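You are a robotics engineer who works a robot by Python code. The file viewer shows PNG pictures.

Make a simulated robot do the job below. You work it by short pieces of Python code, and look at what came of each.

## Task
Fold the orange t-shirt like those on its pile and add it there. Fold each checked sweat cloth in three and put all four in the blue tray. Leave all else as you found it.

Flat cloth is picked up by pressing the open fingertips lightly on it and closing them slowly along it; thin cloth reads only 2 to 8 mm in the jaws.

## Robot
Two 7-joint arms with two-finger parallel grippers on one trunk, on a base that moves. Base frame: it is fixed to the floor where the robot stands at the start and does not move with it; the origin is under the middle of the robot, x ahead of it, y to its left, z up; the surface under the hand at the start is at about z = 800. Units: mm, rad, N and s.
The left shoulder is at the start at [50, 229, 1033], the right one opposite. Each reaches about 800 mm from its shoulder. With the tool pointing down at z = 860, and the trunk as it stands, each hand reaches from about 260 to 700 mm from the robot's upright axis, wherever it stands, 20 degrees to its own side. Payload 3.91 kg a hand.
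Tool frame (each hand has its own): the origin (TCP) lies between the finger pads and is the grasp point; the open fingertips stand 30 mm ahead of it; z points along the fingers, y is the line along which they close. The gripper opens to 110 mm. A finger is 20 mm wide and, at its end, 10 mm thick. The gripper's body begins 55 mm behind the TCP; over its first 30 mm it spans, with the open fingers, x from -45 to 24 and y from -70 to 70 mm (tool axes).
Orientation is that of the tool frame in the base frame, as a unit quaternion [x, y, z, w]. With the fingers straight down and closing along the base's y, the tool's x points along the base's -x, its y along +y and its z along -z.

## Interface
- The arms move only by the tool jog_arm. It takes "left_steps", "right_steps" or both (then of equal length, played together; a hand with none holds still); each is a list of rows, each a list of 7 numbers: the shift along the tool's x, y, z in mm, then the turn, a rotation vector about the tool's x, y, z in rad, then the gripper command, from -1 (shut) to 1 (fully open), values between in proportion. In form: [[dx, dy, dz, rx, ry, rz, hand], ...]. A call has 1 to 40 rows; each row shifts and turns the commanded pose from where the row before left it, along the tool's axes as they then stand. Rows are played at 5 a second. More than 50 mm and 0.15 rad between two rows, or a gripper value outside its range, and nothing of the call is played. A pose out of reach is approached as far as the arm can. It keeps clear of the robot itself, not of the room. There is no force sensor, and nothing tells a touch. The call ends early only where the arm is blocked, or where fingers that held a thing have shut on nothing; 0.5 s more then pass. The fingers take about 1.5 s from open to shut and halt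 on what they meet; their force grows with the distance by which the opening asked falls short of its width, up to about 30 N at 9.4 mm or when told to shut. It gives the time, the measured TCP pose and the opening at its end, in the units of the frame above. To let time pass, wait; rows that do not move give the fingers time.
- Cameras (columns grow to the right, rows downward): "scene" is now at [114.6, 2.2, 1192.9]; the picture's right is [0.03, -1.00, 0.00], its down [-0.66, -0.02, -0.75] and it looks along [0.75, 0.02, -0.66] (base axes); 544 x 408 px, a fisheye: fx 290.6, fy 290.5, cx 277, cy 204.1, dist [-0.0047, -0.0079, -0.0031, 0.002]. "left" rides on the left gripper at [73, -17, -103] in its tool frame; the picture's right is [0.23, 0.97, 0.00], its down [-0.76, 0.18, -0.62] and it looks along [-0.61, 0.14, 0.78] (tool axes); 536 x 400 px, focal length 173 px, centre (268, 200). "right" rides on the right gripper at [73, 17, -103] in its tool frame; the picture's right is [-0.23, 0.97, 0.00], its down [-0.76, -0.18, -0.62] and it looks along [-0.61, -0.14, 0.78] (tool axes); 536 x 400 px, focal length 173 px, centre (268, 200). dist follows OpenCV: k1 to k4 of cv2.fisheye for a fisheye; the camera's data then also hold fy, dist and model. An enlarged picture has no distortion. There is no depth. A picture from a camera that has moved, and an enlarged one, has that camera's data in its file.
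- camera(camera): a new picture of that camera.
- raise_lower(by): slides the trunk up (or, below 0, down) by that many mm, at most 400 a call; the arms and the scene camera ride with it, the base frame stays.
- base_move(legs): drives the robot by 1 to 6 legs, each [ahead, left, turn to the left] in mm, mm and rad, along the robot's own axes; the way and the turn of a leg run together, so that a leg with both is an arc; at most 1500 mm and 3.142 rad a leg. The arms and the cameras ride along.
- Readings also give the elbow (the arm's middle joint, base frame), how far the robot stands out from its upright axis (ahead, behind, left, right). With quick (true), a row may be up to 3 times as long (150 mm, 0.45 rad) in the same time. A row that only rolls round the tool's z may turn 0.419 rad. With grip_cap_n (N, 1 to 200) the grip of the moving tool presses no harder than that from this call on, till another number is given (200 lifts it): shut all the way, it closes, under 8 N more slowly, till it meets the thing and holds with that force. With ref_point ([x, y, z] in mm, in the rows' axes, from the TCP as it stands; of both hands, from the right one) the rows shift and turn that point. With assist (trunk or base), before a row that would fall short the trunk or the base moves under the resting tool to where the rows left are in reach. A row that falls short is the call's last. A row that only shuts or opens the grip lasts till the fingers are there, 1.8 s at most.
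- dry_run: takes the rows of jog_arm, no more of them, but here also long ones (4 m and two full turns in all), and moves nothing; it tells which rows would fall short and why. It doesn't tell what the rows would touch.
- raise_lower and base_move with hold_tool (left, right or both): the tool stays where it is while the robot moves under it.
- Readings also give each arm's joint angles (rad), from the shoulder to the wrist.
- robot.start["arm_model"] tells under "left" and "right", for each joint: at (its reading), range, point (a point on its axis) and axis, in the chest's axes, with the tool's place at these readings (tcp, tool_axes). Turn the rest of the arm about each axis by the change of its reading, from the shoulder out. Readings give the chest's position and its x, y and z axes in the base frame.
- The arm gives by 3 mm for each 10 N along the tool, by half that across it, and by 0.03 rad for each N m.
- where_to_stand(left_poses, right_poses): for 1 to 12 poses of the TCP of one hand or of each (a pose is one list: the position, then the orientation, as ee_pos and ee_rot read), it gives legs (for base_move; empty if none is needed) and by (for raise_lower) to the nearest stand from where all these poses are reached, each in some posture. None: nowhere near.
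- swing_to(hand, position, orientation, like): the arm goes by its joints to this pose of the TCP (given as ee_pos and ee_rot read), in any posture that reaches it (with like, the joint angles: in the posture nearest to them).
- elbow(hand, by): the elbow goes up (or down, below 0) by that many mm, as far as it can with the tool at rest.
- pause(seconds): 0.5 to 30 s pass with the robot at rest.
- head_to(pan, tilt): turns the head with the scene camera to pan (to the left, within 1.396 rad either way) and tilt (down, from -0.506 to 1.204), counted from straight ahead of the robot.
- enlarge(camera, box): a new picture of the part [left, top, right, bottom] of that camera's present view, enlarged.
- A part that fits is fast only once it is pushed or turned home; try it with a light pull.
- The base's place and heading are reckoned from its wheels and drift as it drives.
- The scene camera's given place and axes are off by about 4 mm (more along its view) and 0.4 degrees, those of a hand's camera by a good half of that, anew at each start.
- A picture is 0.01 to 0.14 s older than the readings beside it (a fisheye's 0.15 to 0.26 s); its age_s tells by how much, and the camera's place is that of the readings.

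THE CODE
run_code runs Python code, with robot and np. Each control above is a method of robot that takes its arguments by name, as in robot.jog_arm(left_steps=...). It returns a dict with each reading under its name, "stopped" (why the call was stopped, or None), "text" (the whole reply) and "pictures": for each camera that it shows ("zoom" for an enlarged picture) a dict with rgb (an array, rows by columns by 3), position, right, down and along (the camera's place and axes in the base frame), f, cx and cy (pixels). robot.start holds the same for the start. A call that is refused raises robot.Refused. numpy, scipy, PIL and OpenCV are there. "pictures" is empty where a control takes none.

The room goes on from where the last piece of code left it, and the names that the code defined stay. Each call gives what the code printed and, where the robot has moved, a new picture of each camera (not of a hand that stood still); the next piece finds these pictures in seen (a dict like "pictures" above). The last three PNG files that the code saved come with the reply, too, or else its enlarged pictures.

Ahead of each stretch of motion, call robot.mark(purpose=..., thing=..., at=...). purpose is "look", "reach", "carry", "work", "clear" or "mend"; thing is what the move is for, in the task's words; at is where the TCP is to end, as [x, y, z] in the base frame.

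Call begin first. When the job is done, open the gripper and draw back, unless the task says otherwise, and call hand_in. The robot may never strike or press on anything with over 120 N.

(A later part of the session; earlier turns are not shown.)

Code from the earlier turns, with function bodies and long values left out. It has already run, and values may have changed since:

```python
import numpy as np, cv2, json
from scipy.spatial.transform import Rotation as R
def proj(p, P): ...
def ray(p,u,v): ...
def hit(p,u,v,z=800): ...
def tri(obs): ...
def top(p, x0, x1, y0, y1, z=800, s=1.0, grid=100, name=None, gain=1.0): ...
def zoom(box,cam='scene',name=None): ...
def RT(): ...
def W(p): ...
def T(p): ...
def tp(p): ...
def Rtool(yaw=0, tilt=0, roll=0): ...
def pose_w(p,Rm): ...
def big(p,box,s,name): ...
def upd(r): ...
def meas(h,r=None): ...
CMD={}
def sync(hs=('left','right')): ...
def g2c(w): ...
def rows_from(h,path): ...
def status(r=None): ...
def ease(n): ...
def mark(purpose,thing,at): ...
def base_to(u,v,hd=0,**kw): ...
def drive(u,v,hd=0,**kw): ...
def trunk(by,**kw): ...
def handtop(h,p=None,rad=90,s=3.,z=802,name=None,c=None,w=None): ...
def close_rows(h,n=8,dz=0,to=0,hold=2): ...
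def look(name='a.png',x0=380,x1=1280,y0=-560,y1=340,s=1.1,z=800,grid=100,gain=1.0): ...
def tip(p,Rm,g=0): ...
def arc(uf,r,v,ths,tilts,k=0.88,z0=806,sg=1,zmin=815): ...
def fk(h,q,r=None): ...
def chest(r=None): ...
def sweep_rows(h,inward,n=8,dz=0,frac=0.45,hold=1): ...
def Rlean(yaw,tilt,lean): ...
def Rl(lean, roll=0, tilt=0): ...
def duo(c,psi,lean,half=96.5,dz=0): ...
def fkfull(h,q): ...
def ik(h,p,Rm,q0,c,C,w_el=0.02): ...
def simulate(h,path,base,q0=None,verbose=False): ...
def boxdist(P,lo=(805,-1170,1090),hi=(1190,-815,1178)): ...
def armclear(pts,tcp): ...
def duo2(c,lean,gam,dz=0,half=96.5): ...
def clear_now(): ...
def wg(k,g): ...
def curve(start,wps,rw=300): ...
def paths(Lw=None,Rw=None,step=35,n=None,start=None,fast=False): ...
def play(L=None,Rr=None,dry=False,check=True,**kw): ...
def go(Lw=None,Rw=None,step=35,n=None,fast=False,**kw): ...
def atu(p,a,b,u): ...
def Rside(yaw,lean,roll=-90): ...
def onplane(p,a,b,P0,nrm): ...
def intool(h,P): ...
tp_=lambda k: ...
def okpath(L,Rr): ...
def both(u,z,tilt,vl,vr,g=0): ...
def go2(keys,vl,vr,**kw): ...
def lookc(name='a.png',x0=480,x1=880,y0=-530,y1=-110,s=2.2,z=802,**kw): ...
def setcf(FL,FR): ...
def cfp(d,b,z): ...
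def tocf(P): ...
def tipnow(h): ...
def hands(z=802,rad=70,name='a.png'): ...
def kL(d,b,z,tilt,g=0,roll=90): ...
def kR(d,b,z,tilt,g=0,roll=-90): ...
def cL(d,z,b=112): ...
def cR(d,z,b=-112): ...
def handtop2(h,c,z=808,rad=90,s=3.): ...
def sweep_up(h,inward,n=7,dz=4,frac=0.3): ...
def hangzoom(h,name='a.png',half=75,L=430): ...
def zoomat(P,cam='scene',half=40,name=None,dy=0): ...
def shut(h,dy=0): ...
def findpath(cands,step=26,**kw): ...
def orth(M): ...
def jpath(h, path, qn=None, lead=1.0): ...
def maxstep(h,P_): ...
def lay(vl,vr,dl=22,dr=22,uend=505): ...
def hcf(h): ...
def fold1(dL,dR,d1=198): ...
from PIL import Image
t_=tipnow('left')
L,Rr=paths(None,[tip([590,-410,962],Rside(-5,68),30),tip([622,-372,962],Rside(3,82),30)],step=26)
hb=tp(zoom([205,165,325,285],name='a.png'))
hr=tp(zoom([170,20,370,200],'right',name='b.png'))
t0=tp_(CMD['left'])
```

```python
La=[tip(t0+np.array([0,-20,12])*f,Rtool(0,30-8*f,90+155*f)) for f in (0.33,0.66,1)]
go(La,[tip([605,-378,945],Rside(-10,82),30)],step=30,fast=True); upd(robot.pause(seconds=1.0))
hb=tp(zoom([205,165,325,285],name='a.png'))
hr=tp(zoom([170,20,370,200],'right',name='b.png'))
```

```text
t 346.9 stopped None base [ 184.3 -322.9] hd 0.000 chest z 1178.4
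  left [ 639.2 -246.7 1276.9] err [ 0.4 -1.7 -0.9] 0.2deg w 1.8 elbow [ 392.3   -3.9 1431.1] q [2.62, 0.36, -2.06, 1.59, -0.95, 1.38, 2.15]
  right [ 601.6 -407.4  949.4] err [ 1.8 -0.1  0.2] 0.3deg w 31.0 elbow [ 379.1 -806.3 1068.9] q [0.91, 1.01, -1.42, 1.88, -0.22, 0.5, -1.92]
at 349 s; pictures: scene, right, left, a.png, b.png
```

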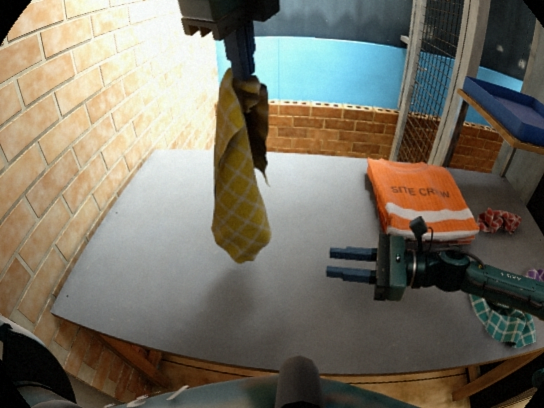

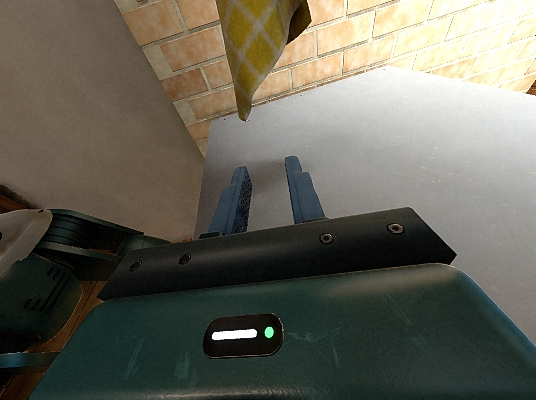

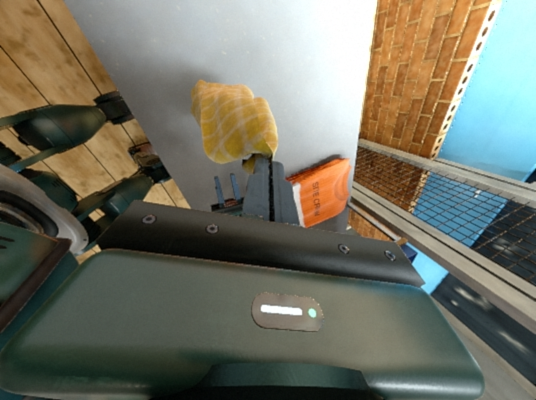

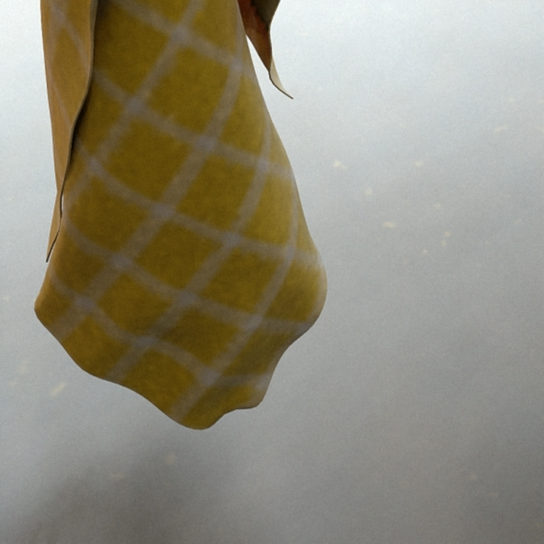

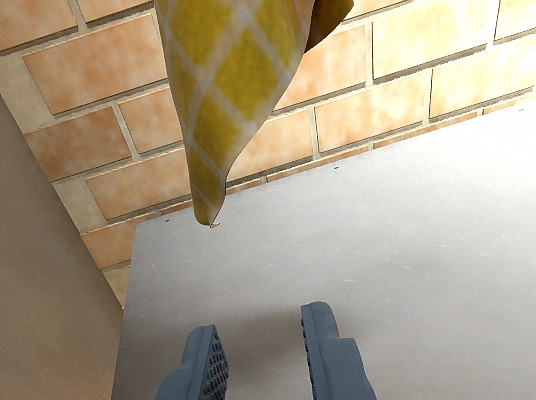

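```python
h1=tp(zoom([230,228,280,278],name='a.png'))
h2=tp(zoom([220,80,280,130],'right',name='b.png'))
h3=tp(zoom([265,0,330,60],'right',name='c.png'))
```

```text
at 353 s; pictures: a.png, b.png, c.png
```

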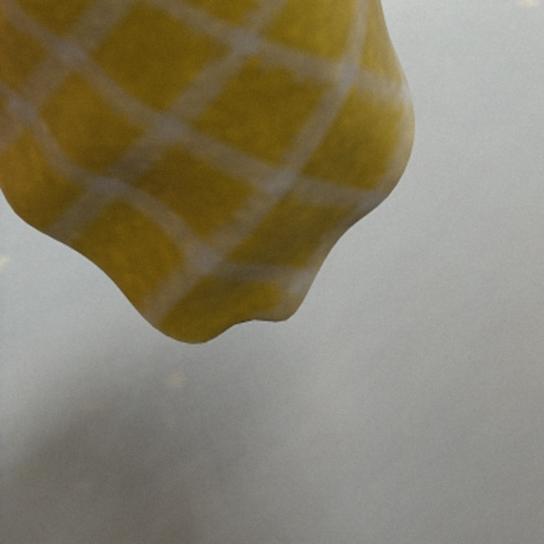

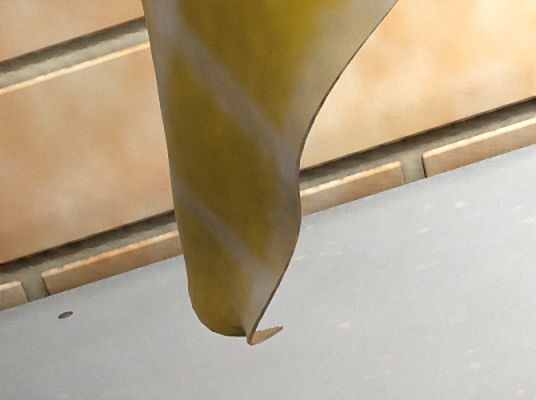

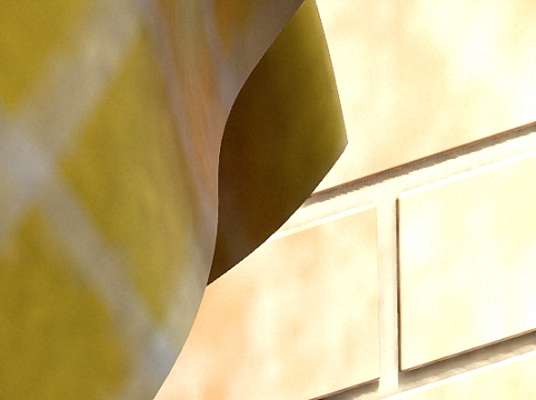

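```python
t_=tipnow('left')
for n_,o in dict(corner=[(h1,286,321),(h2,250,343)],low=[(h1,195,343),(h2,215,334)],e1=[(h1,312,275),(h2,285,272)],x1=[(h1,205,260),(h2,190,190)],e2=[(h1,365,212),(h2,300,165)]).items():
    X,e=tri(o); print(n_,np.round(X),np.round(e,1),np.linalg.norm(X-t_).round(),intool('right',X).round())
```

```text
corner [ 601. -252.  943.] [1.9 1.9] 310.0 [ 14. -28. 153.]
low [ 595. -230.  939.] [1.7 1.7] 316.0 [ 13. -37. 173.]
e1 [ 609. -257.  953.] [3.2 3.2] 299.0 [ 24. -19. 147.]
x1 [ 599. -234.  964.] [1.1 1.1] 289.0 [ 38. -32. 167.]
e2 [ 615. -270.  971.] [3.3 3.3] 281.0 [ 40. -11. 133.]
at 353 s; pictures: none, as the robot has not moved
```

```python
yw=12; dd=np.array([-np.sin(np.radians(yw)),np.cos(np.radians(yw)),0]); Rg=Rside(yw,83)
tg=np.array([600,-235,951.])
mark('reach','yellow checked sweat cloth',tg-30*dd)
L,Rr=paths(None,[tip(tg-70*dd+[0,0,2],Rg,34),tip(tg,Rg,34)],step=22); print(okpath(None,Rr)); play(None,Rr)
hb=zoomat(tg,name='b.png',dy=-5); hr=tp(zoom([190,90,350,210],'right',name='a.png'))
```

```text
(True, 'every row is in reach')
t 354.9 stopped None base [ 184.3 -322.9] hd 0.000 chest z 1178.5
  left [ 639.  -246.8 1276.9] err [ 0.2 -1.8 -0.9] 0.1deg w 1.8 elbow [ 392.3   -3.9 1431.1] q [2.62, 0.36, -2.06, 1.59, -0.95, 1.38, 2.15]
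  right [ 607.4 -263.7  955.4] err [1.3 0.5 0.7] 0.4deg w 34.0 elbow [ 486.5 -689.5 1056.9] q [1.12, 0.52, -1.58, 1.52, -0.3, 0.73, -1.79]
at 355 s; pictures: scene, right, b.png, a.png
```

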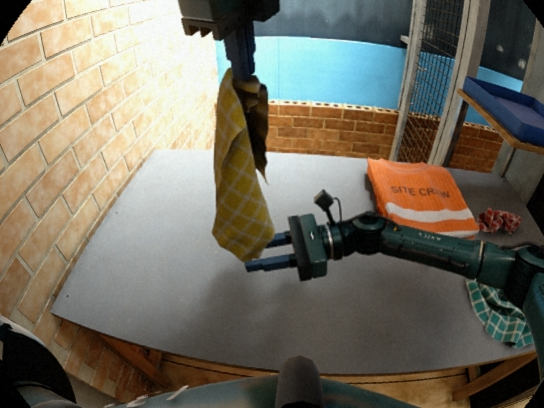

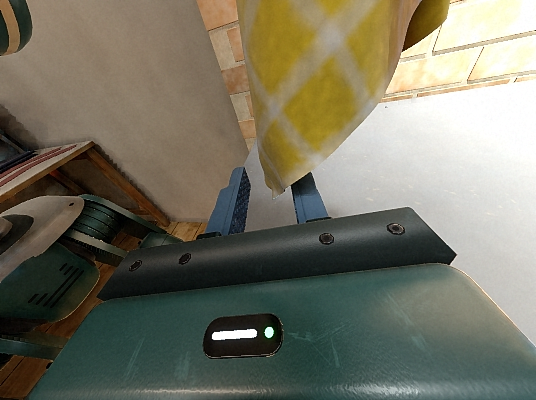

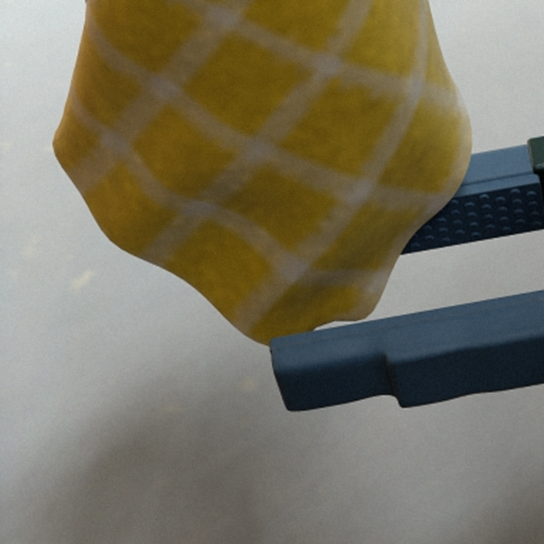

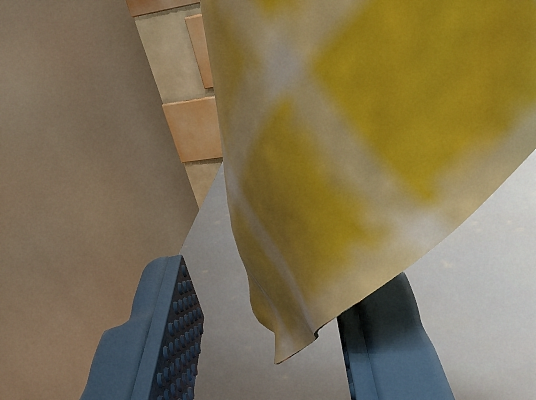

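```python
B,e=tri([(hb,364,319),(hr,277,363)]); it=intool('right',B); print(B,e,it)
B2,e=tri([(hb,386,280),(hr,320,330)]); print(B2,e,intool('right',B2))
if 0<it[2]<20 and abs(it[0])<20: shut('right')
```

```text
[ 605.6 -254.7  939.2] [0.6939907135495769, 0.6939907135494953] [-14.9   0.2  11. ]
[ 616.1 -257.3  947.9] [4.535605722050995, 4.535605722051015] [-6.9  9.9  5.3]
t 356.7 stopped None base [ 184.3 -322.9] hd 0.000 chest z 1178.5
  left [ 639.  -246.8 1276.8] err [ 0.2 -1.8 -1. ] 0.1deg w 1.8 elbow [ 392.3   -3.9 1431.1] q [2.62, 0.36, -2.06, 1.59, -0.95, 1.38, 2.15]
  right [ 607.7 -263.6  955.2] err [1.5 0.5 0.5] 0.4deg w 1.8 elbow [ 486.5 -689.5 1056.9] q [1.12, 0.52, -1.58, 1.52, -0.3, 0.73, -1.79]
at 357 s; pictures: scene, right
```

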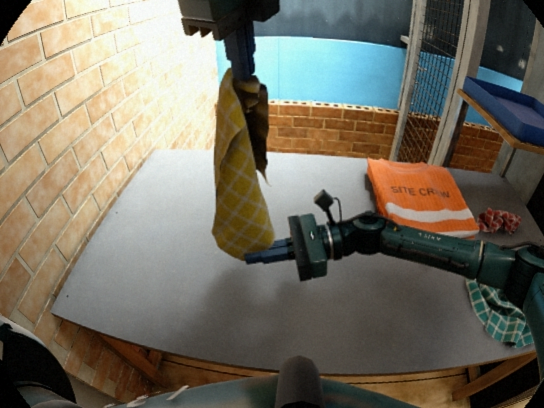

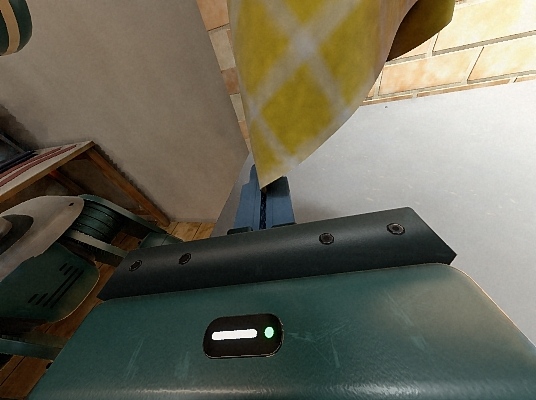

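```python
mark('mend','yellow checked sweat cloth',[705,-335,1262])
Ra=[tip([620,-300,1010],Rside(0,65)),tip([665,-375,1105],Rside(-8,32)),tip([690,-380,1170],Rtool(-12,10,-90)),tip([705,-360,1215],Rtool(-22,18,-90)),tip([715,-340,1235],Rtool(-30,24,-90))]
La=[tip([645,-200,1225],Rtool(0,18,205)),tip([635,-150,1165],Rtool(0,10,160)),tip([615,-115,1120],Rtool(0,4,125),32),tip([575,-105,1055],Rside(12,-15,95),32),tip([545,-135,995],Rside(25,-40,90),32)]
L,Rr=paths(La,Ra,step=28,fast=True); print(len(L),okpath(L,Rr)); print([(int(np.linalg.norm(tp_(l)-tp_(r))),int(l[2])) for l,r in zip(L,Rr)])
```

```text
18 (True, 'every row is in reach')
[(292, 0), (279, 0), (264, 0), (248, 0), (234, 0), (224, 0), (221, 0), (227, 0), (236, 2), (249, 13), (267, 25), (285, 32), (304, 32), (323, 32), (336, 32), (346, 32), (353, 32), (358, 32)]
at 357 s; pictures: scene
```

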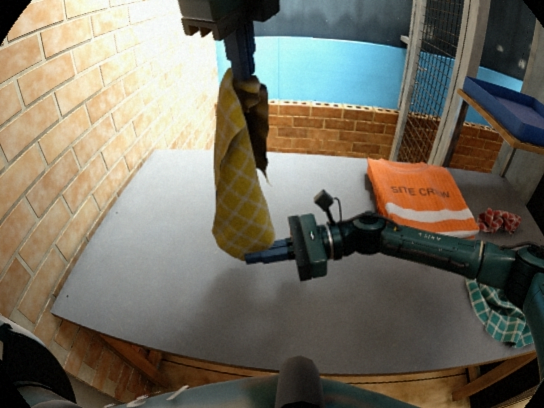

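```python
L,Rr=paths(La,Ra,step=22,fast=True)
L=[(p,Rm,(0 if i<8 else min(32,11*(i-7)))) for i,(p,Rm,g) in enumerate(L)]
print([(int(np.linalg.norm(tp_(l)-tp_(r))),int(l[2])) for l,r in zip(L,Rr)])
play(L,Rr,quick=True); upd(robot.pause(seconds=1.0))
ha=hangzoom('right')
```

```text
[(295, 0), (285, 0), (274, 0), (262, 0), (250, 0), (238, 0), (229, 0), (223, 0), (222, 11), (226, 22), (233, 32), (241, 32), (252, 32), (266, 32), (281, 32), (294, 32), (310, 32), (325, 32), (335, 32), (343, 32), (349, 32), (354, 32), (358, 32)]
t 362.1 stopped None base [ 184.3 -322.9] hd 0.000 chest z 1178.1
  left [ 536.4 -118.4 1017.6] err [-0.5 -0.9 -0.4] 0.4deg w 31.8 elbow [ 281.3  211.3 1185.9] q [1.93, 1.49, -2.0, 2.38, -1.4, 0.83, -0.33]
  right [ 706.6 -334.3 1261.6] err [ 2.2 -0.4 -0.8] 0.2deg w 1.8 elbow [ 436.4 -516.8 1412. ] q [2.47, -0.07, -2.17, 1.08, -0.92, 1.51, -0.18]
at 364 s; pictures: scene, right, left, a.png
```

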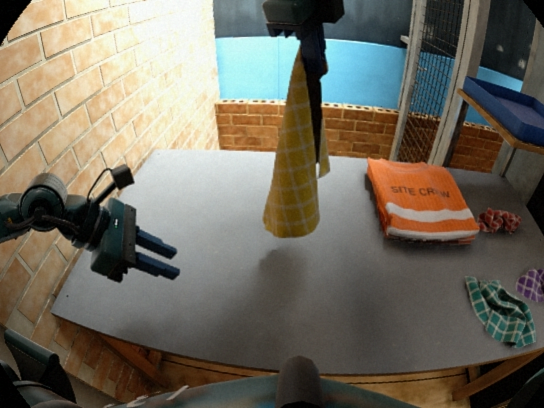

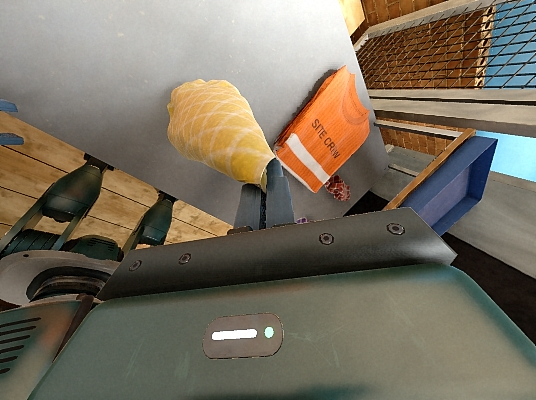

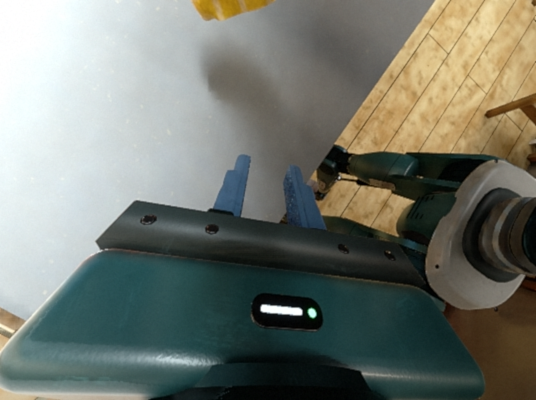

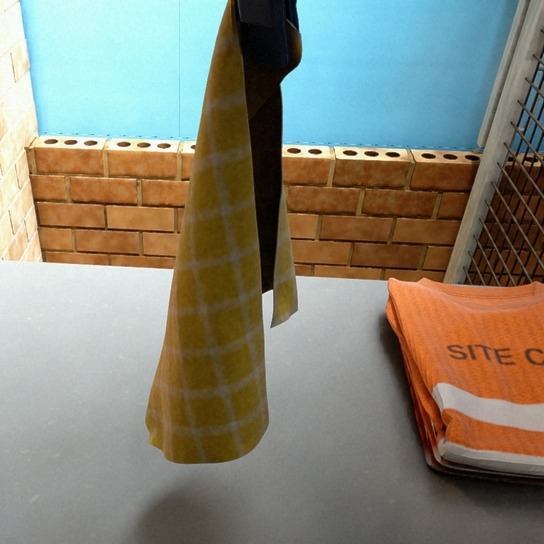

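```python
hb=tp(zoom([250,150,350,250],name='a.png'))
hr=tp(zoom([155,70,295,200],'right',name='b.png'))
hl=tp(zoom([180,0,290,50],'left',name='c.png'))
```

```text
at 366 s; pictures: a.png, b.png, c.png
```

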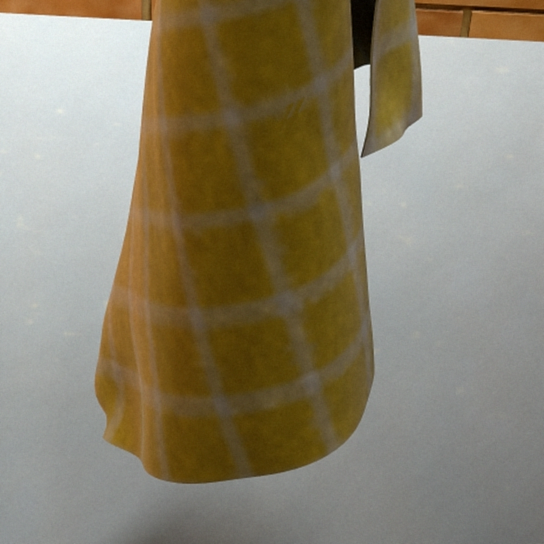

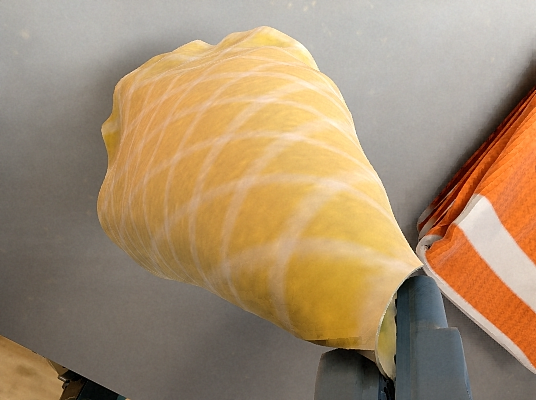

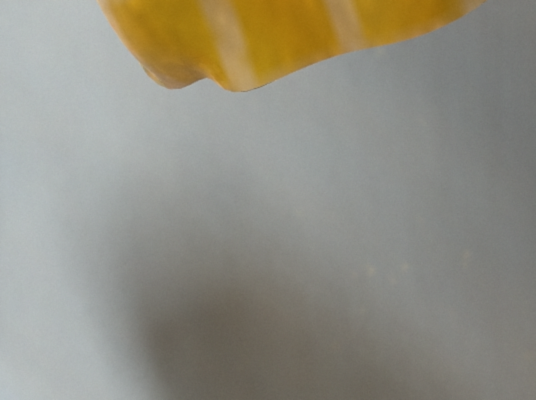

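```python
t_=tipnow('right'); print(t_)
def onsph(p,a,b,c,r):
    d=ray(p,a,b); o=p['position']-c; B_=o@d; D=B_*B_-(o@o-r*r)
    return [np.round(p['position']+d*(-B_+s*np.sqrt(max(D,0)))-c) for s in (-1,1)],round(float(D))
for r in (255,265,275): print(r,onsph(hb,362,157,t_,r),onsph(hb,421,118,t_,r))
print('front',onsph(hb,373,385,t_,275),onsph(hb,200,483,t_,290),onsph(hb,105,438,t_,360))
print(tri([(hb,200,483),(hr,100,215)]), tri([(hb,105,438),(hl,165,88)]), tri([(hb,150,470),(hl,240,90)]))
h1=tp(zoom([290,40,350,185],name='a.png'))
```

```text
[ 717.2 -340.6 1234.2]
255 ([array([-254.,   12.,  -14.]), array([  66.,  -13., -246.])], 39218) ([array([-255.,    5.,   -7.]), array([  83.,  -35., -238.])], 42356)
265 ([array([-265.,   12.,   -7.]), array([  76.,  -14., -253.])], 44418) ([array([-265.,    6.,   -0.]), array([  93.,  -36., -245.])], 47556)
275 ([array([-275.,   13.,    0.]), array([  86.,  -14., -261.])], 49818) ([array([-275.,    7.,    6.]), array([ 103.,  -37., -252.])], 52956)
front ([array([-272.,    8.,  -38.]), array([ -32.,  -18., -273.])], 28382) ([array([-285.,   30.,  -45.]), array([ -80.,   39., -276.])], 23827) ([array([-356.,   32.,   39.]), array([   7.,   82., -351.])], 71425)
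(array([ 633. , -296.3,  961.8]), [5.677830968743867, 5.677830968743961]) (array([ 700.4, -263.9,  919.2]), [7.280471064056188, 7.280471064056008]) (array([ 691.5, -282. ,  912.6]), [6.989978563727402, 6.989978563727603])
at 366 s; pictures: a.png
```

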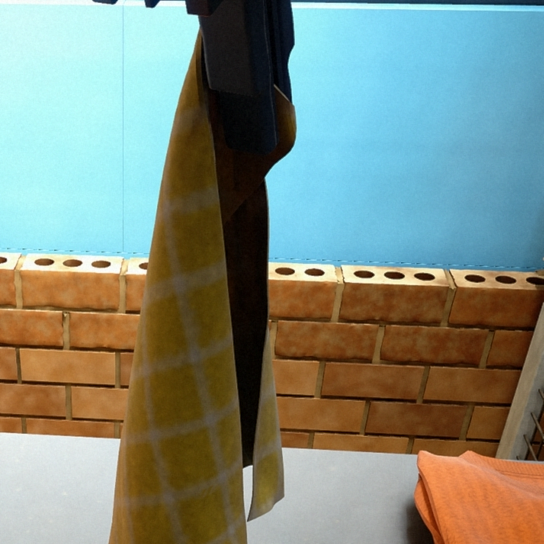

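```python
T1=np.array([715,-340,1235.])
Ra=[tip(T1,Rtool(-12,28,-60)),tip(T1,Rtool(5,35,-30)),tip(T1,Rtool(20,44,0))]
La=[tip([590,-150,985],Rside(22,-55,90),32),tip([640,-165,978],Rside(18,-70,90),32),tip([675,-180,975],Rside(12,-80,90),32)]
L,Rr=paths(La,Ra,step=24,fast=True); print(len(L),okpath(L,Rr))
mark('reach','yellow checked sweat cloth',[670,-150,980])
play(L,Rr,quick=True); upd(robot.pause(seconds=1.2))
ha=hangzoom('right'); hl=tp(zoom([150,0,390,200],'left',name='b.png'))
```

```text
15 (True, 'every row is in reach')
t 369.4 stopped None base [ 184.3 -322.9] hd 0.000 chest z 1178.9
  left [ 668.9 -152.3  979. ] err [ 0.1 -1.2 -1.2] 0.2deg w 31.8 elbow [ 387.5  170.2 1124.9] q [1.24, 1.09, -1.66, 1.64, -0.05, 0.76, -1.93]
  right [ 698.1 -347.7 1256.4] err [ 2.7 -0.6 -0.2] 0.3deg w 1.8 elbow [ 436.1 -660.3 1391.1] q [2.4, 0.41, -1.91, 1.7, -1.43, 1.03, -2.16]
at 371 s; pictures: scene, right, left, a.png, b.png
```

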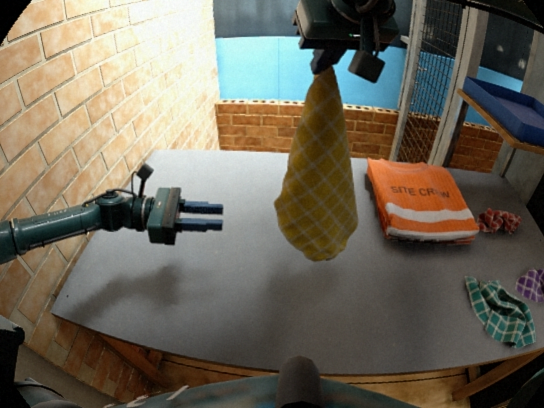

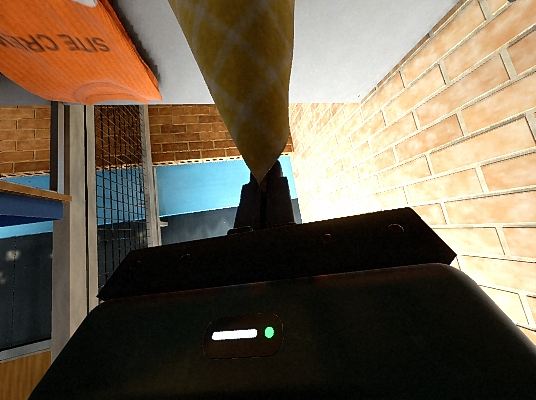

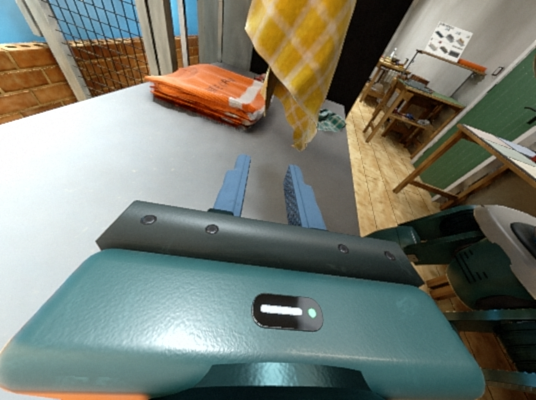

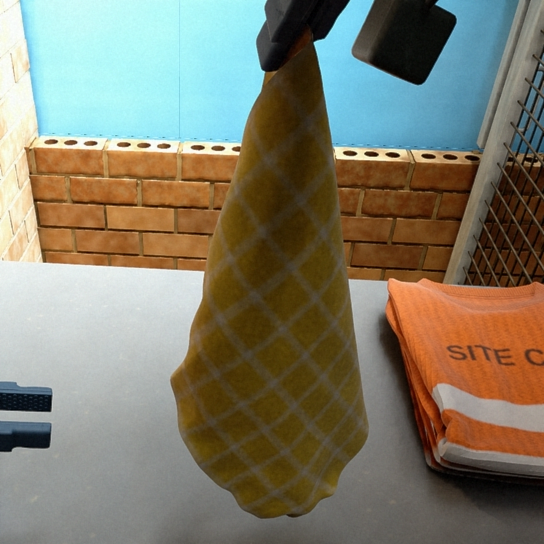

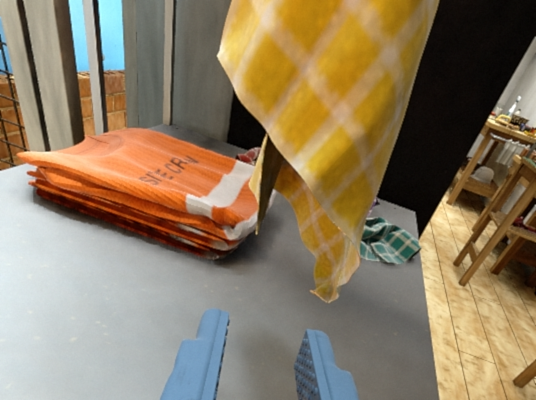

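```python
hb=tp(zoom([262,150,362,250],name='a.png'))
h2=tp(zoom([225,0,325,130],'left',name='b.png'))
t_=tipnow('right'); print(t_)
for r in (255,265,275): print(r,onsph(hl,218,55,t_,r),onsph(hl,257,233,t_,r))
print(onsph(hl,310,292,t_,375),onsph(hl,352,240,t_,310))
```

```text
[ 717.6 -340.5 1234.8]
255 ([array([ -19.,  185., -175.]), array([  88., -124., -205.])], 26971) ([array([ -19.,  100., -242.]), array([ -19.,  100., -242.])], -4102)
265 ([array([ -24.,  199., -173.]), array([  93., -139., -206.])], 32171) ([array([ -25.,  130., -229.]), array([ -14.,   70., -255.])], 1098)
275 ([array([ -29.,  213., -172.]), array([  97., -152., -207.])], 37571) ([array([ -33.,  174., -211.]), array([  -6.,   27., -274.])], 6498)
([array([ -50.,  349., -127.]), array([ -59.,  -80., -362.])], 59755) ([array([ -54.,  249., -176.]), array([ -79.,  -70., -292.])], 28893)
at 372 s; pictures: a.png, b.png
```

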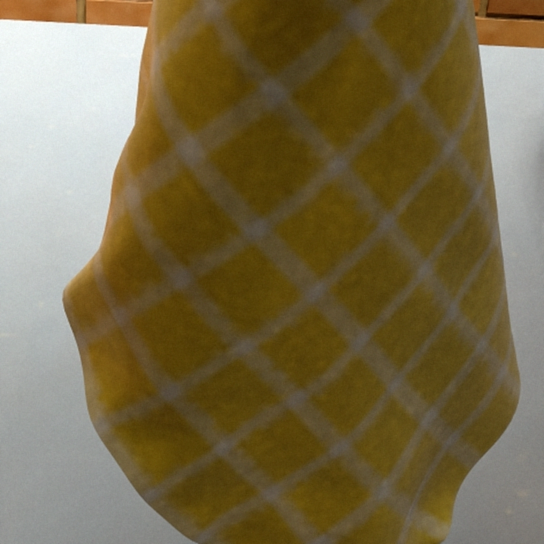

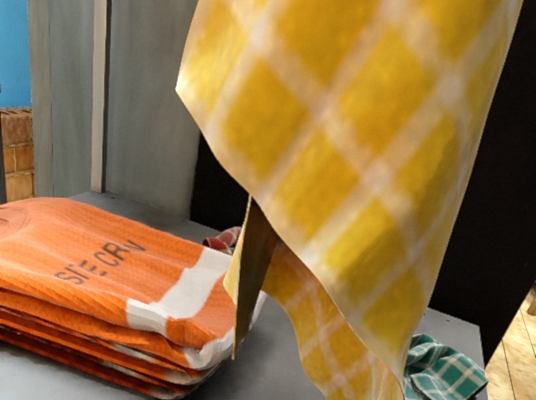

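```python
for n_,o in dict(c=[(hb,63,293),(h2,177,90)],e=[(hb,85,400),(h2,250,192)],e2=[(hb,103,245),(h2,197,5)],x=[(hb,183,285),(h2,330,110)]).items():
    X,e=tri(o); print(n_,np.round(X),np.round(X-t_),np.round(e,1),np.linalg.norm(X-t_).round(),intool('left',X).round())
h3=tp(zoom([228,0,288,70],'left',name='b.png'))
h4=tp(zoom([265,180,305,220],name='a.png'))
```

```text
c [ 711. -268. 1022.] [  -6.   73. -213.] [35.7 35.7] 225.0 [ 64. -17. 112.]
e [ 685. -282. 1002.] [ -32.   58. -233.] [38.4 38.4] 242.0 [ 45.  12. 125.]
e2 [ 714. -280. 1040.] [  -4.   61. -195.] [33.9 33.9] 204.0 [ 83. -17. 121.]
x [ 683. -313. 1036.] [ -35.   27. -199.] [21.7 21.7] 204.0 [ 84.  21. 148.]
at 372 s; pictures: b.png, a.png
```

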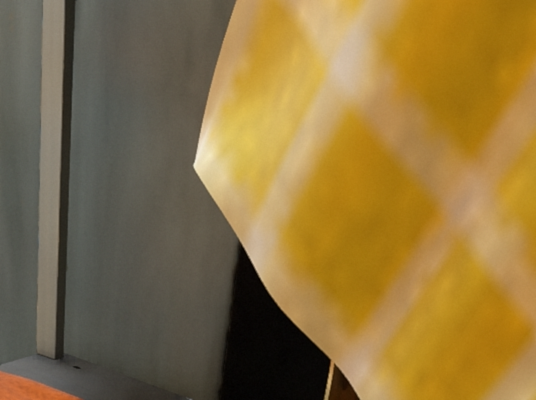

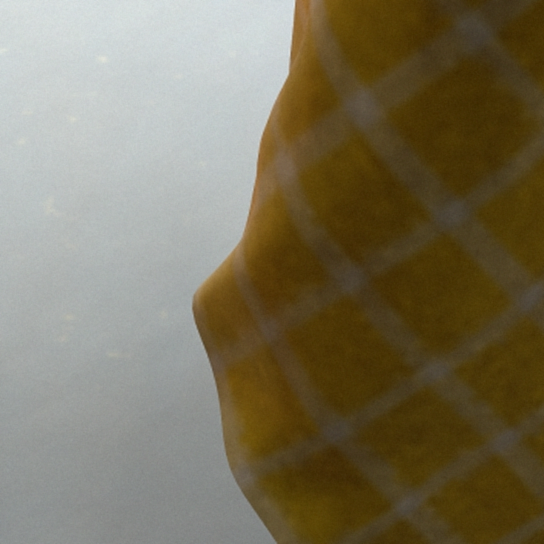

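```python
def epi(pa,uv,pb,img,col=(255,0,0),d0=60,d1=420,st=20,lab=True):
    r_=ray(pa,*uv); 
    for d in range(d0,d1,st):
        X=pa['position']+d*r_; q=proj(pb,X)
        if np.all(np.abs(q)<3000):
            cv2.circle(img,(int(q[0]),int(q[1])),2,col,-1)
            if lab and (d//st)%2==0: cv2.putText(img,str(d),(int(q[0])+3,int(q[1])-3),cv2.FONT_HERSHEY_PLAIN,0.8,col,1)
ha=hangzoom('right'); im=ha['rgb'].copy()
epi(h2,(177,90),ha,im); epi(h2,(250,192),ha,im,(0,0,255)); epi(h2,(232,360),ha,im,(0,160,0))
Image.fromarray(im).resize((900,900)).save('a.png')
im=h2['rgb'].copy(); epi(hb,(63,293),h2,im,d0=400,d1=800); Image.fromarray(im).save('b.png')
for d in (160,200,240,280,320): X=h2['position']+d*ray(h2,177,90); print(d,np.round(X-t_),np.linalg.norm(X-t_).round())
```

```text
160 [  -0.  128. -181.] 222.0
200 [  13.   90. -185.] 206.0
240 [  26.   53. -189.] 197.0
280 [  39.   15. -192.] 197.0
320 [  52.  -23. -196.] 204.0
at 372 s; pictures: a.png, b.png
```

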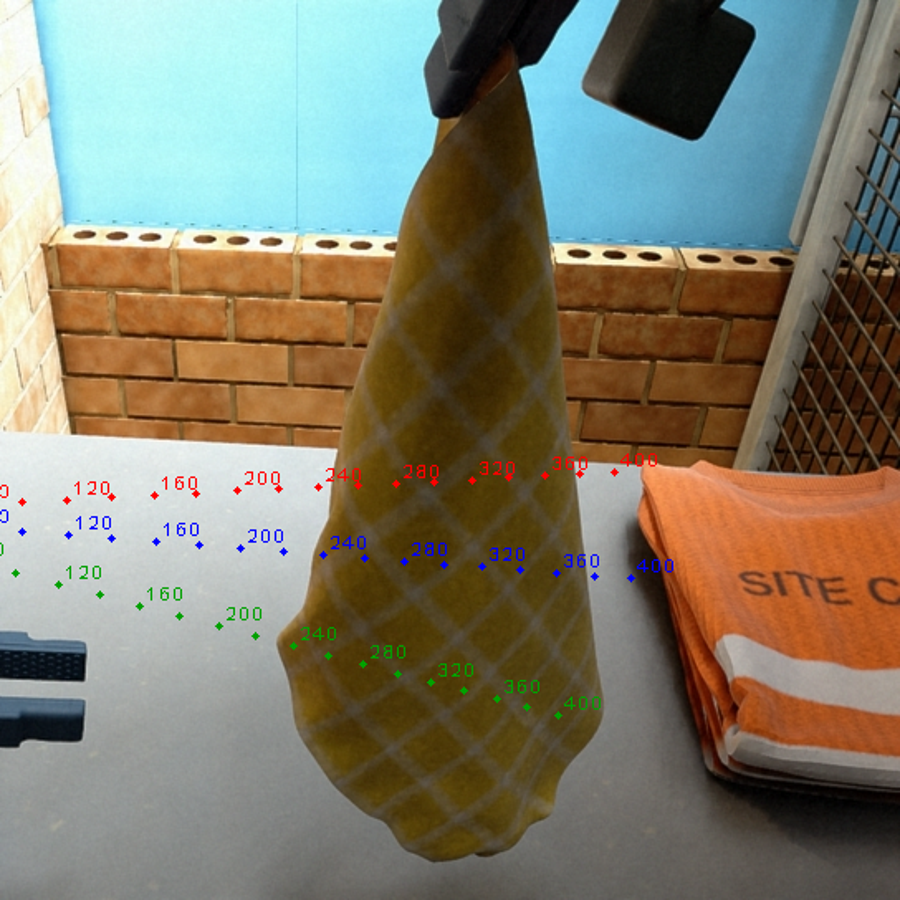

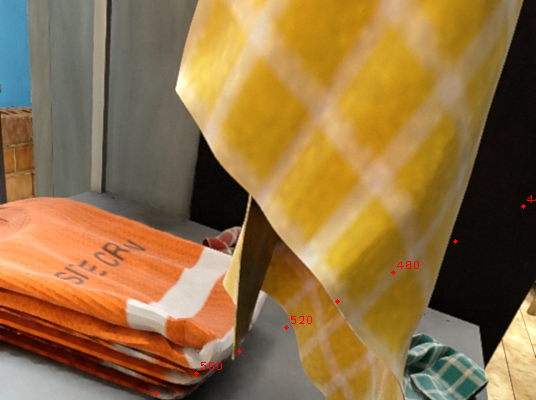

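```python
c,C=chest()
for yw,tl,rl in ((90,44,0),(100,44,0),(80,40,15),(70,35,25)):
    T2=np.array([660,-345,1215.])
    Ra=[tip((T1+T2)/2,Rtool((20+yw)/2,(44+tl)/2,rl/2)),tip(T2,Rtool(yw,tl,rl))]
    La=[tip([680,-183,1000],Rside(2,-80,90),32),tip([680,-185,1025],Rside(-10,-80,90),32)]
    L,Rr=paths(La,Ra,step=24,fast=True); o=simulate('right',Rr,(c[0],c[1],0,c[2])); print(yw,len(L),okpath(L,Rr)[1][:150],np.round(o[-1][0],2),o[-1][2][3])
```

```text
90 8 right hand would fall short: row 5, 6, 7, 8 (row 5: joint 7 at its end (1 is at the shoulder); short by 3.0 mm and 0.087 rad; another posture of the a [ 1.3  0.2 -0.5  1.8 -1.6  1.9 -3. ] [ 535.5 -616.2 1125.3]
100 9 right hand would fall short: row 5, 6, 7, 8, 9 (row 5: joint 7 at its end (1 is at the shoulder); short by 3.0 mm and 0.087 rad; another posture of th [ 1.3  0.2 -0.4  1.8 -1.5  2.  -3. ] [ 537.7 -598.6 1120.2]
80 8 right hand would fall short: row 5, 6, 7, 8 (row 5: joint 7 at its end (1 is at the shoulder); short by 4.0 mm and 0.122 rad; another posture of the a [ 1.5  0.4 -0.8  2.  -1.6  1.6 -3. ] [ 525.  -667.6 1179.3]
70 8 right hand would fall short: row 5, 6, 7, 8 (row 5: joint 7 at its end (1 is at the shoulder); short by 3.0 mm and 0.105 rad; another posture of the a [ 1.7  0.5 -1.   2.  -1.6  1.5 -3. ] [ 513.7 -683.9 1227.9]
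at 372 s; pictures: scene
```

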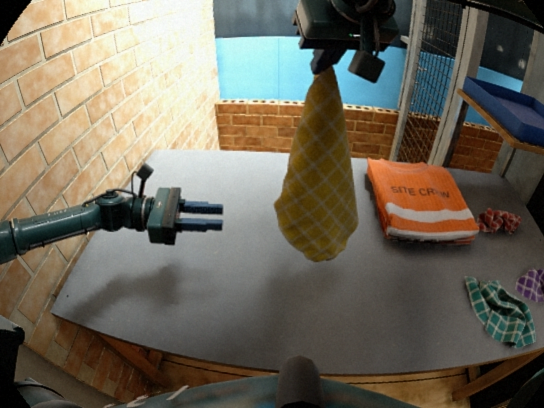

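```python
for yw,tl,rl,gl in ((58,44,0,-38),(52,44,0,-38),(45,44,10,-38),(52,44,0,-28)):
    T2=np.array([640,-345,1215.])
    Ra=[tip((T1+T2)/2,Rtool((20+yw)/2,(44+tl)/2,rl/2)),tip(T2,Rtool(yw,tl,rl))]
    La=[tip([685,-190,1000],Rside((12+gl)/2,-80,90),32),tip([685,-215,1025],Rside(gl,-80,90),32)]
    L,Rr=paths(La,Ra,step=24,fast=True); o=simulate('right',Rr,(c[0],c[1],0,c[2])); o2=simulate('left',L,(c[0],c[1],0,c[2])); print(yw,len(L),okpath(L,Rr)[1][:150],np.round(o[-1][0],2),o[-1][2][3],np.round(o2[-1][0],2),o2[-1][2][3])
```

```text
58 6 every row is in reach [ 2.2  0.7 -1.7  1.9 -1.2  0.9 -2.9] [ 433.1 -743.5 1325.9] [ 1.4  0.4 -1.7  0.6 -0.2  2.  -1.9] [ 528.3   -2.4 1130.2]
52 6 every row is in reach [ 2.3  0.7 -1.8  1.9 -1.2  0.9 -2.8] [ 427.1 -739.4 1338.5] [ 1.4  0.4 -1.7  0.6 -0.2  2.  -1.9] [ 528.3   -2.4 1130.2]
45 6 every row is in reach [ 2.3  0.7 -1.8  2.  -1.3  0.9 -2.7] [ 422.2 -732.1 1352. ] [ 1.4  0.4 -1.7  0.6 -0.2  2.  -1.9] [ 528.3   -2.4 1130.2]
52 5 every row is in reach [ 2.3  0.7 -1.8  1.9 -1.2  0.9 -2.8] [ 427.2 -739.4 1338.4] [ 1.4  0.6 -1.7  0.9 -0.2  1.7 -1.8] [ 505.1   53.2 1135.2]
at 372 s; pictures: scene
```

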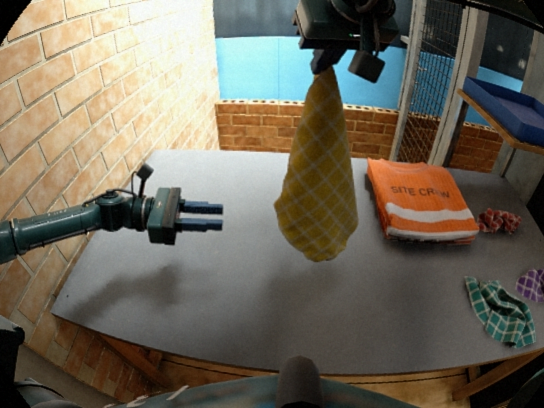

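```python
yw,tl,rl,gl=60,44,0,-28
T2=np.array([620,-345,1215.])
Ra=[tip((T1+T2)/2,Rtool((20+yw)/2,44,0)),tip(T2,Rtool(yw,tl,rl))]
La=[tip([672,-188,1000],Rside((12+gl)/2,-80,90),32),tip([660,-210,1022],Rside(gl,-80,90),32)]
mark('reach','yellow checked sweat cloth',[670,-185,1027])
go(La,Ra,step=16,fast=True); upd(robot.pause(seconds=1.0))
ha=hangzoom('right'); hl=tp(zoom([170,30,370,200],'left',name='b.png'))
```

```text
t 374.4 stopped None base [ 184.3 -322.9] hd 0.000 chest z 1178.5
  left [ 674.1 -185.6 1025.6] err [ 0.2 -1.7 -1.6] 0.6deg w 31.8 elbow [ 488.5   81.3 1136.9] q [1.42, 0.67, -1.71, 1.09, -0.19, 1.58, -1.83]
  right [ 612.1 -364.  1237.2] err [ 2.5 -0.9  0.6] 0.3deg w 1.8 elbow [ 426.  -749.8 1326. ] q [2.24, 0.75, -1.7, 1.96, -1.13, 0.93, -2.94]
at 376 s; pictures: scene, right, left, a.png, b.png
```

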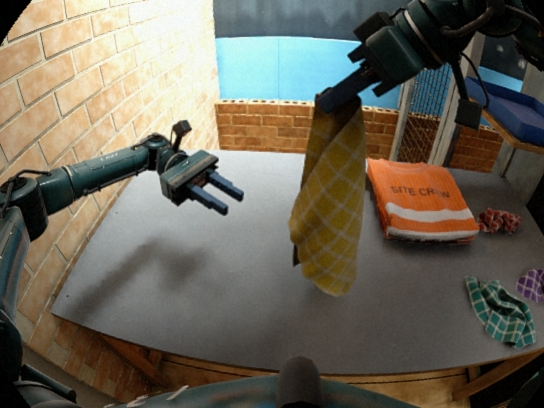

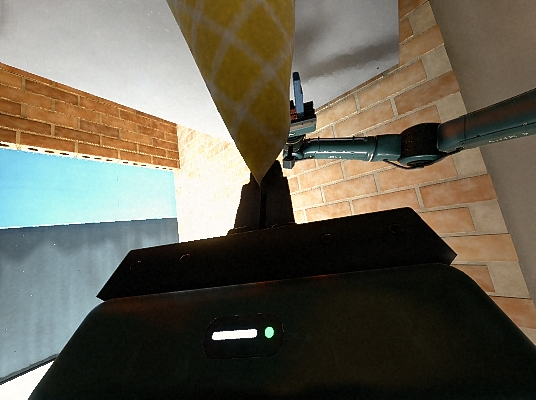

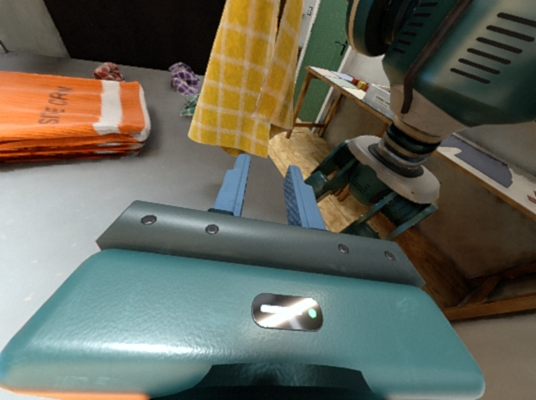

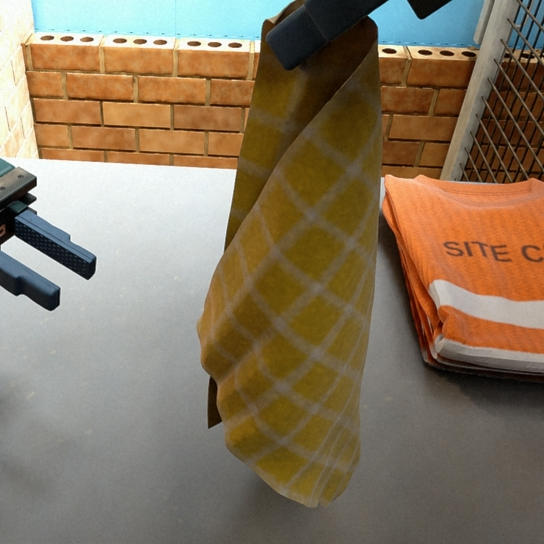

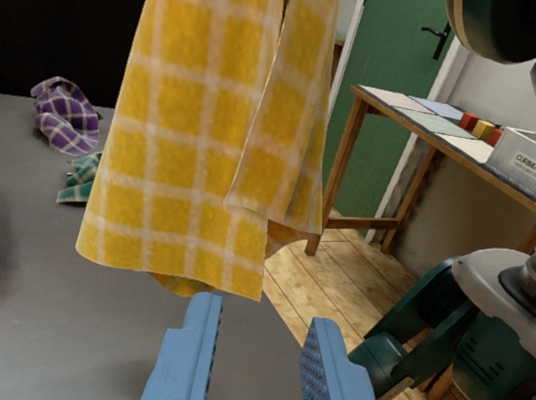

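```python
t_=tipnow('right'); print(t_)
im=ha['rgb'].copy()
epi(hl,(224,203),ha,im,d0=160,d1=340,st=10); epi(hl,(270,220),ha,im,(0,0,255),d0=160,d1=340,st=10); epi(hl,(260,300),ha,im,(0,160,0),d0=160,d1=340,st=10);epi(hl,(321,233),ha,im,(255,255,0),d0=160,d1=340,st=10,lab=False)
Image.fromarray(im[200:520,120:440]).resize((900,900),Image.LANCZOS).save('a.png')
X,e=tri([(ha,208,428),(hl,260,300)]); print('FR',X,X-t_,e)
h2=tp(zoom([235,70,305,165],'left',name='b.png'))
hb=tp(zoom([275,195,335,275],name='c.png'))
```

```text
[ 622.4 -345.9 1215.7]
FR [ 590.5 -317.5  946.6] [ -31.9   28.3 -269.1] [3.0218704950781277, 3.0218704950783293]
at 378 s; pictures: a.png, b.png, c.png
```

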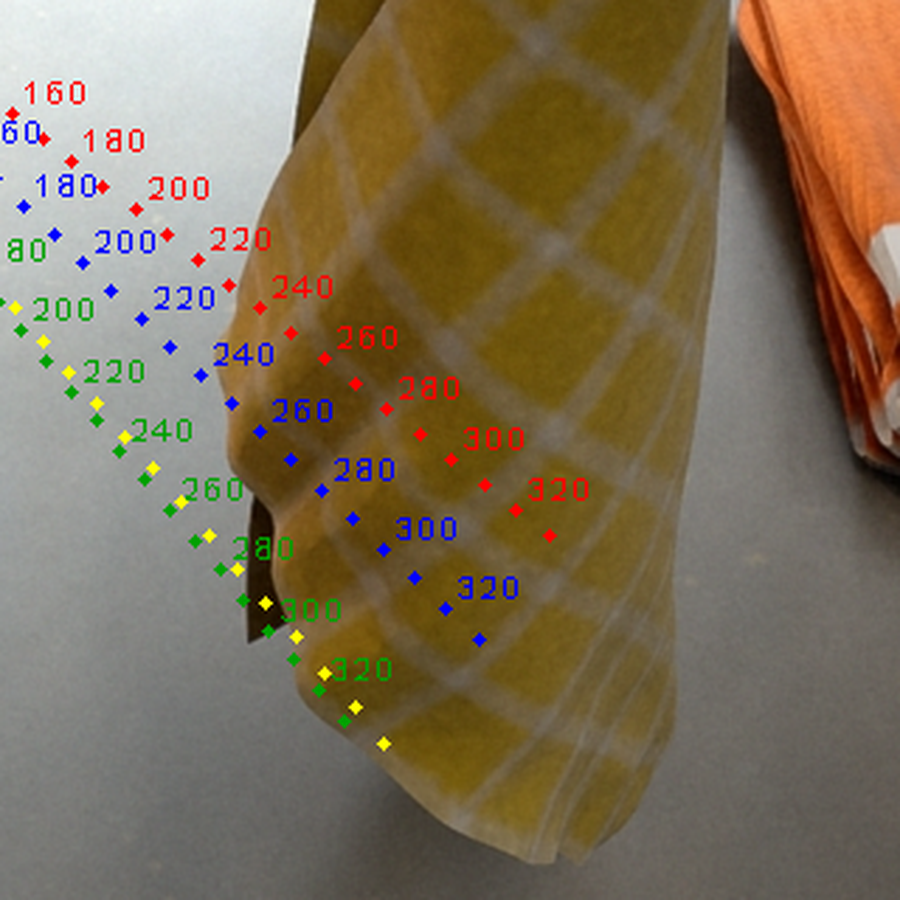

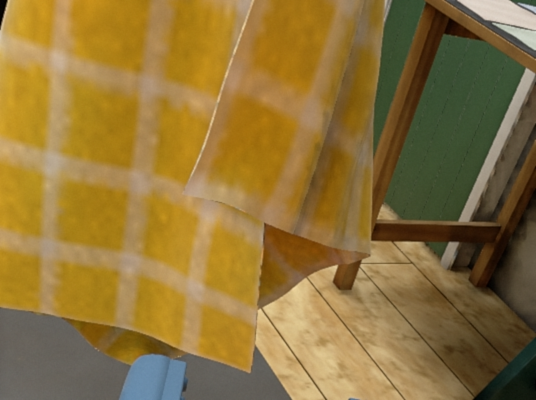

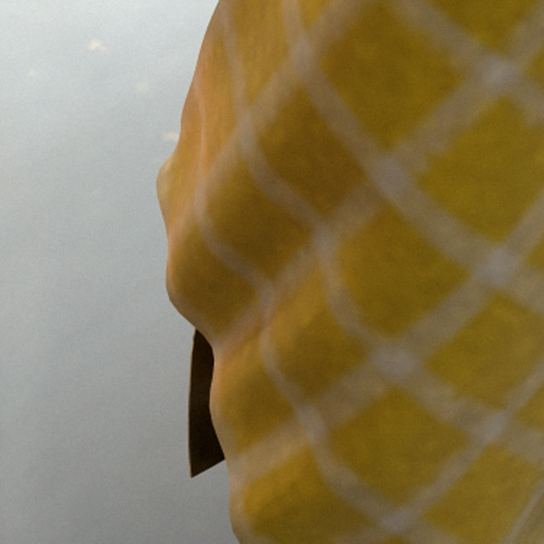

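```python
for d in (230,240,250): X=hl['position']+d*ray(hl,224,203); print(d,np.round(X),np.round(X-t_))
print(tri([(hb,157,182),(hl,247,207)]),tri([(hb,168,290),(hl,283,225)]))
for T in ([540,-345,1215],[500,-345,1215],[480,-300,1215],[500,-400,1215]):
    T=np.array(T,float)
    for yw in (75,85,95,105):
        Ra=[tip((T2+T)/2,Rtool((60+yw)/2,44,0)),tip(T,Rtool(yw,44,0))]
        _,Rr=paths(None,Ra,step=24,fast=True); ok=okpath(None,Rr)[0]
        if not ok: break
    best=yw-10 if not ok else yw
    P=T+R.from_euler('z',best-60,degrees=True).apply([5,50,-210])
    for g in (-35,-45,-55,-65):
        La=[tip(P+[55,60,10],Rside((g-28)/2,-80,90),32),tip(P+[0,0,10],Rside(g,-80,90),32)]
        L,_=paths(La,None,step=24,fast=True); ok=okpath(L,None)[0]
        if not ok: break
    print(T,best,g+10 if not ok else g)
```

```text
230 [ 639. -305. 1024.] [  16.   41. -192.]
240 [ 635. -313. 1020.] [  12.   33. -196.]
250 [ 631. -322. 1015.] [   8.   24. -200.]
(array([ 622.6, -305.2, 1019.2]), [2.9800187689518065, 2.980018768951819]) (array([ 596.4, -308.8, 1008.7]), [1.377480152583391, 1.3774801525835143])
[ 540. -345. 1215.] 75 -65
[ 500. -345. 1215.] 85 -65
[ 480. -300. 1215.] 95 -65
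[ 500. -400. 1215.] 85 -65
at 378 s; pictures: scene
```

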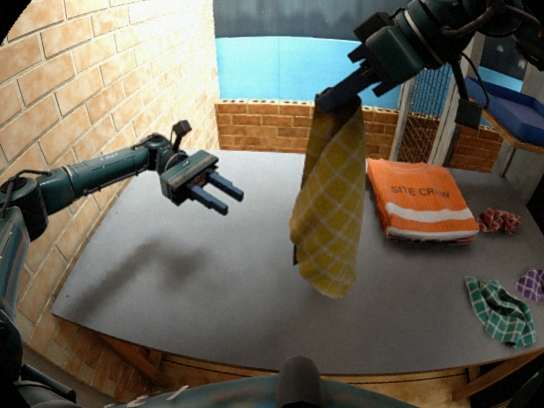

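```python
T3=np.array([505,-345,1215.])
Ra=[tip((T2+T3)/2,Rtool(72,44,0)),tip(T3,Rtool(85,44,0))]
La=[tip([615,-240,1028],Rside(-46,-80,90),26),tip([562,-278,1032],Rside(-62,-80,90),26)]
mark('reach','yellow checked sweat cloth',[530,-297,1035])
go(La,Ra,step=16,fast=True); upd(robot.pause(seconds=1.0))
hb=zoomat([505,-311,1019],half=50,name='a.png'); hl=tp(zoom([190,60,350,190],'left',name='b.png'))
```

```text
Traceback (most recent call last):
  File "code73", line 44, in go
    return play(L,Rr,**kw)
  File "code73", line 40, in play
    return _play(L,Rr,**kw)
  File "code13", line 57, in play
    if not quiet: status()
                  ~~~~~~^^
  File "code13", line 33, in status
    print('t',r['clock'],'stopped',r['stopped'],'base',T([b[0],b[1],0])[:2],'hd %.3f'%(b[2]-A),'chest z',r['chest position'][2])
                                                       ~^^^^^^^^^^^^^^^
TypeError: 'numpy.ndarray' object is not callable
at 380 s; pictures: scene, right, left
```

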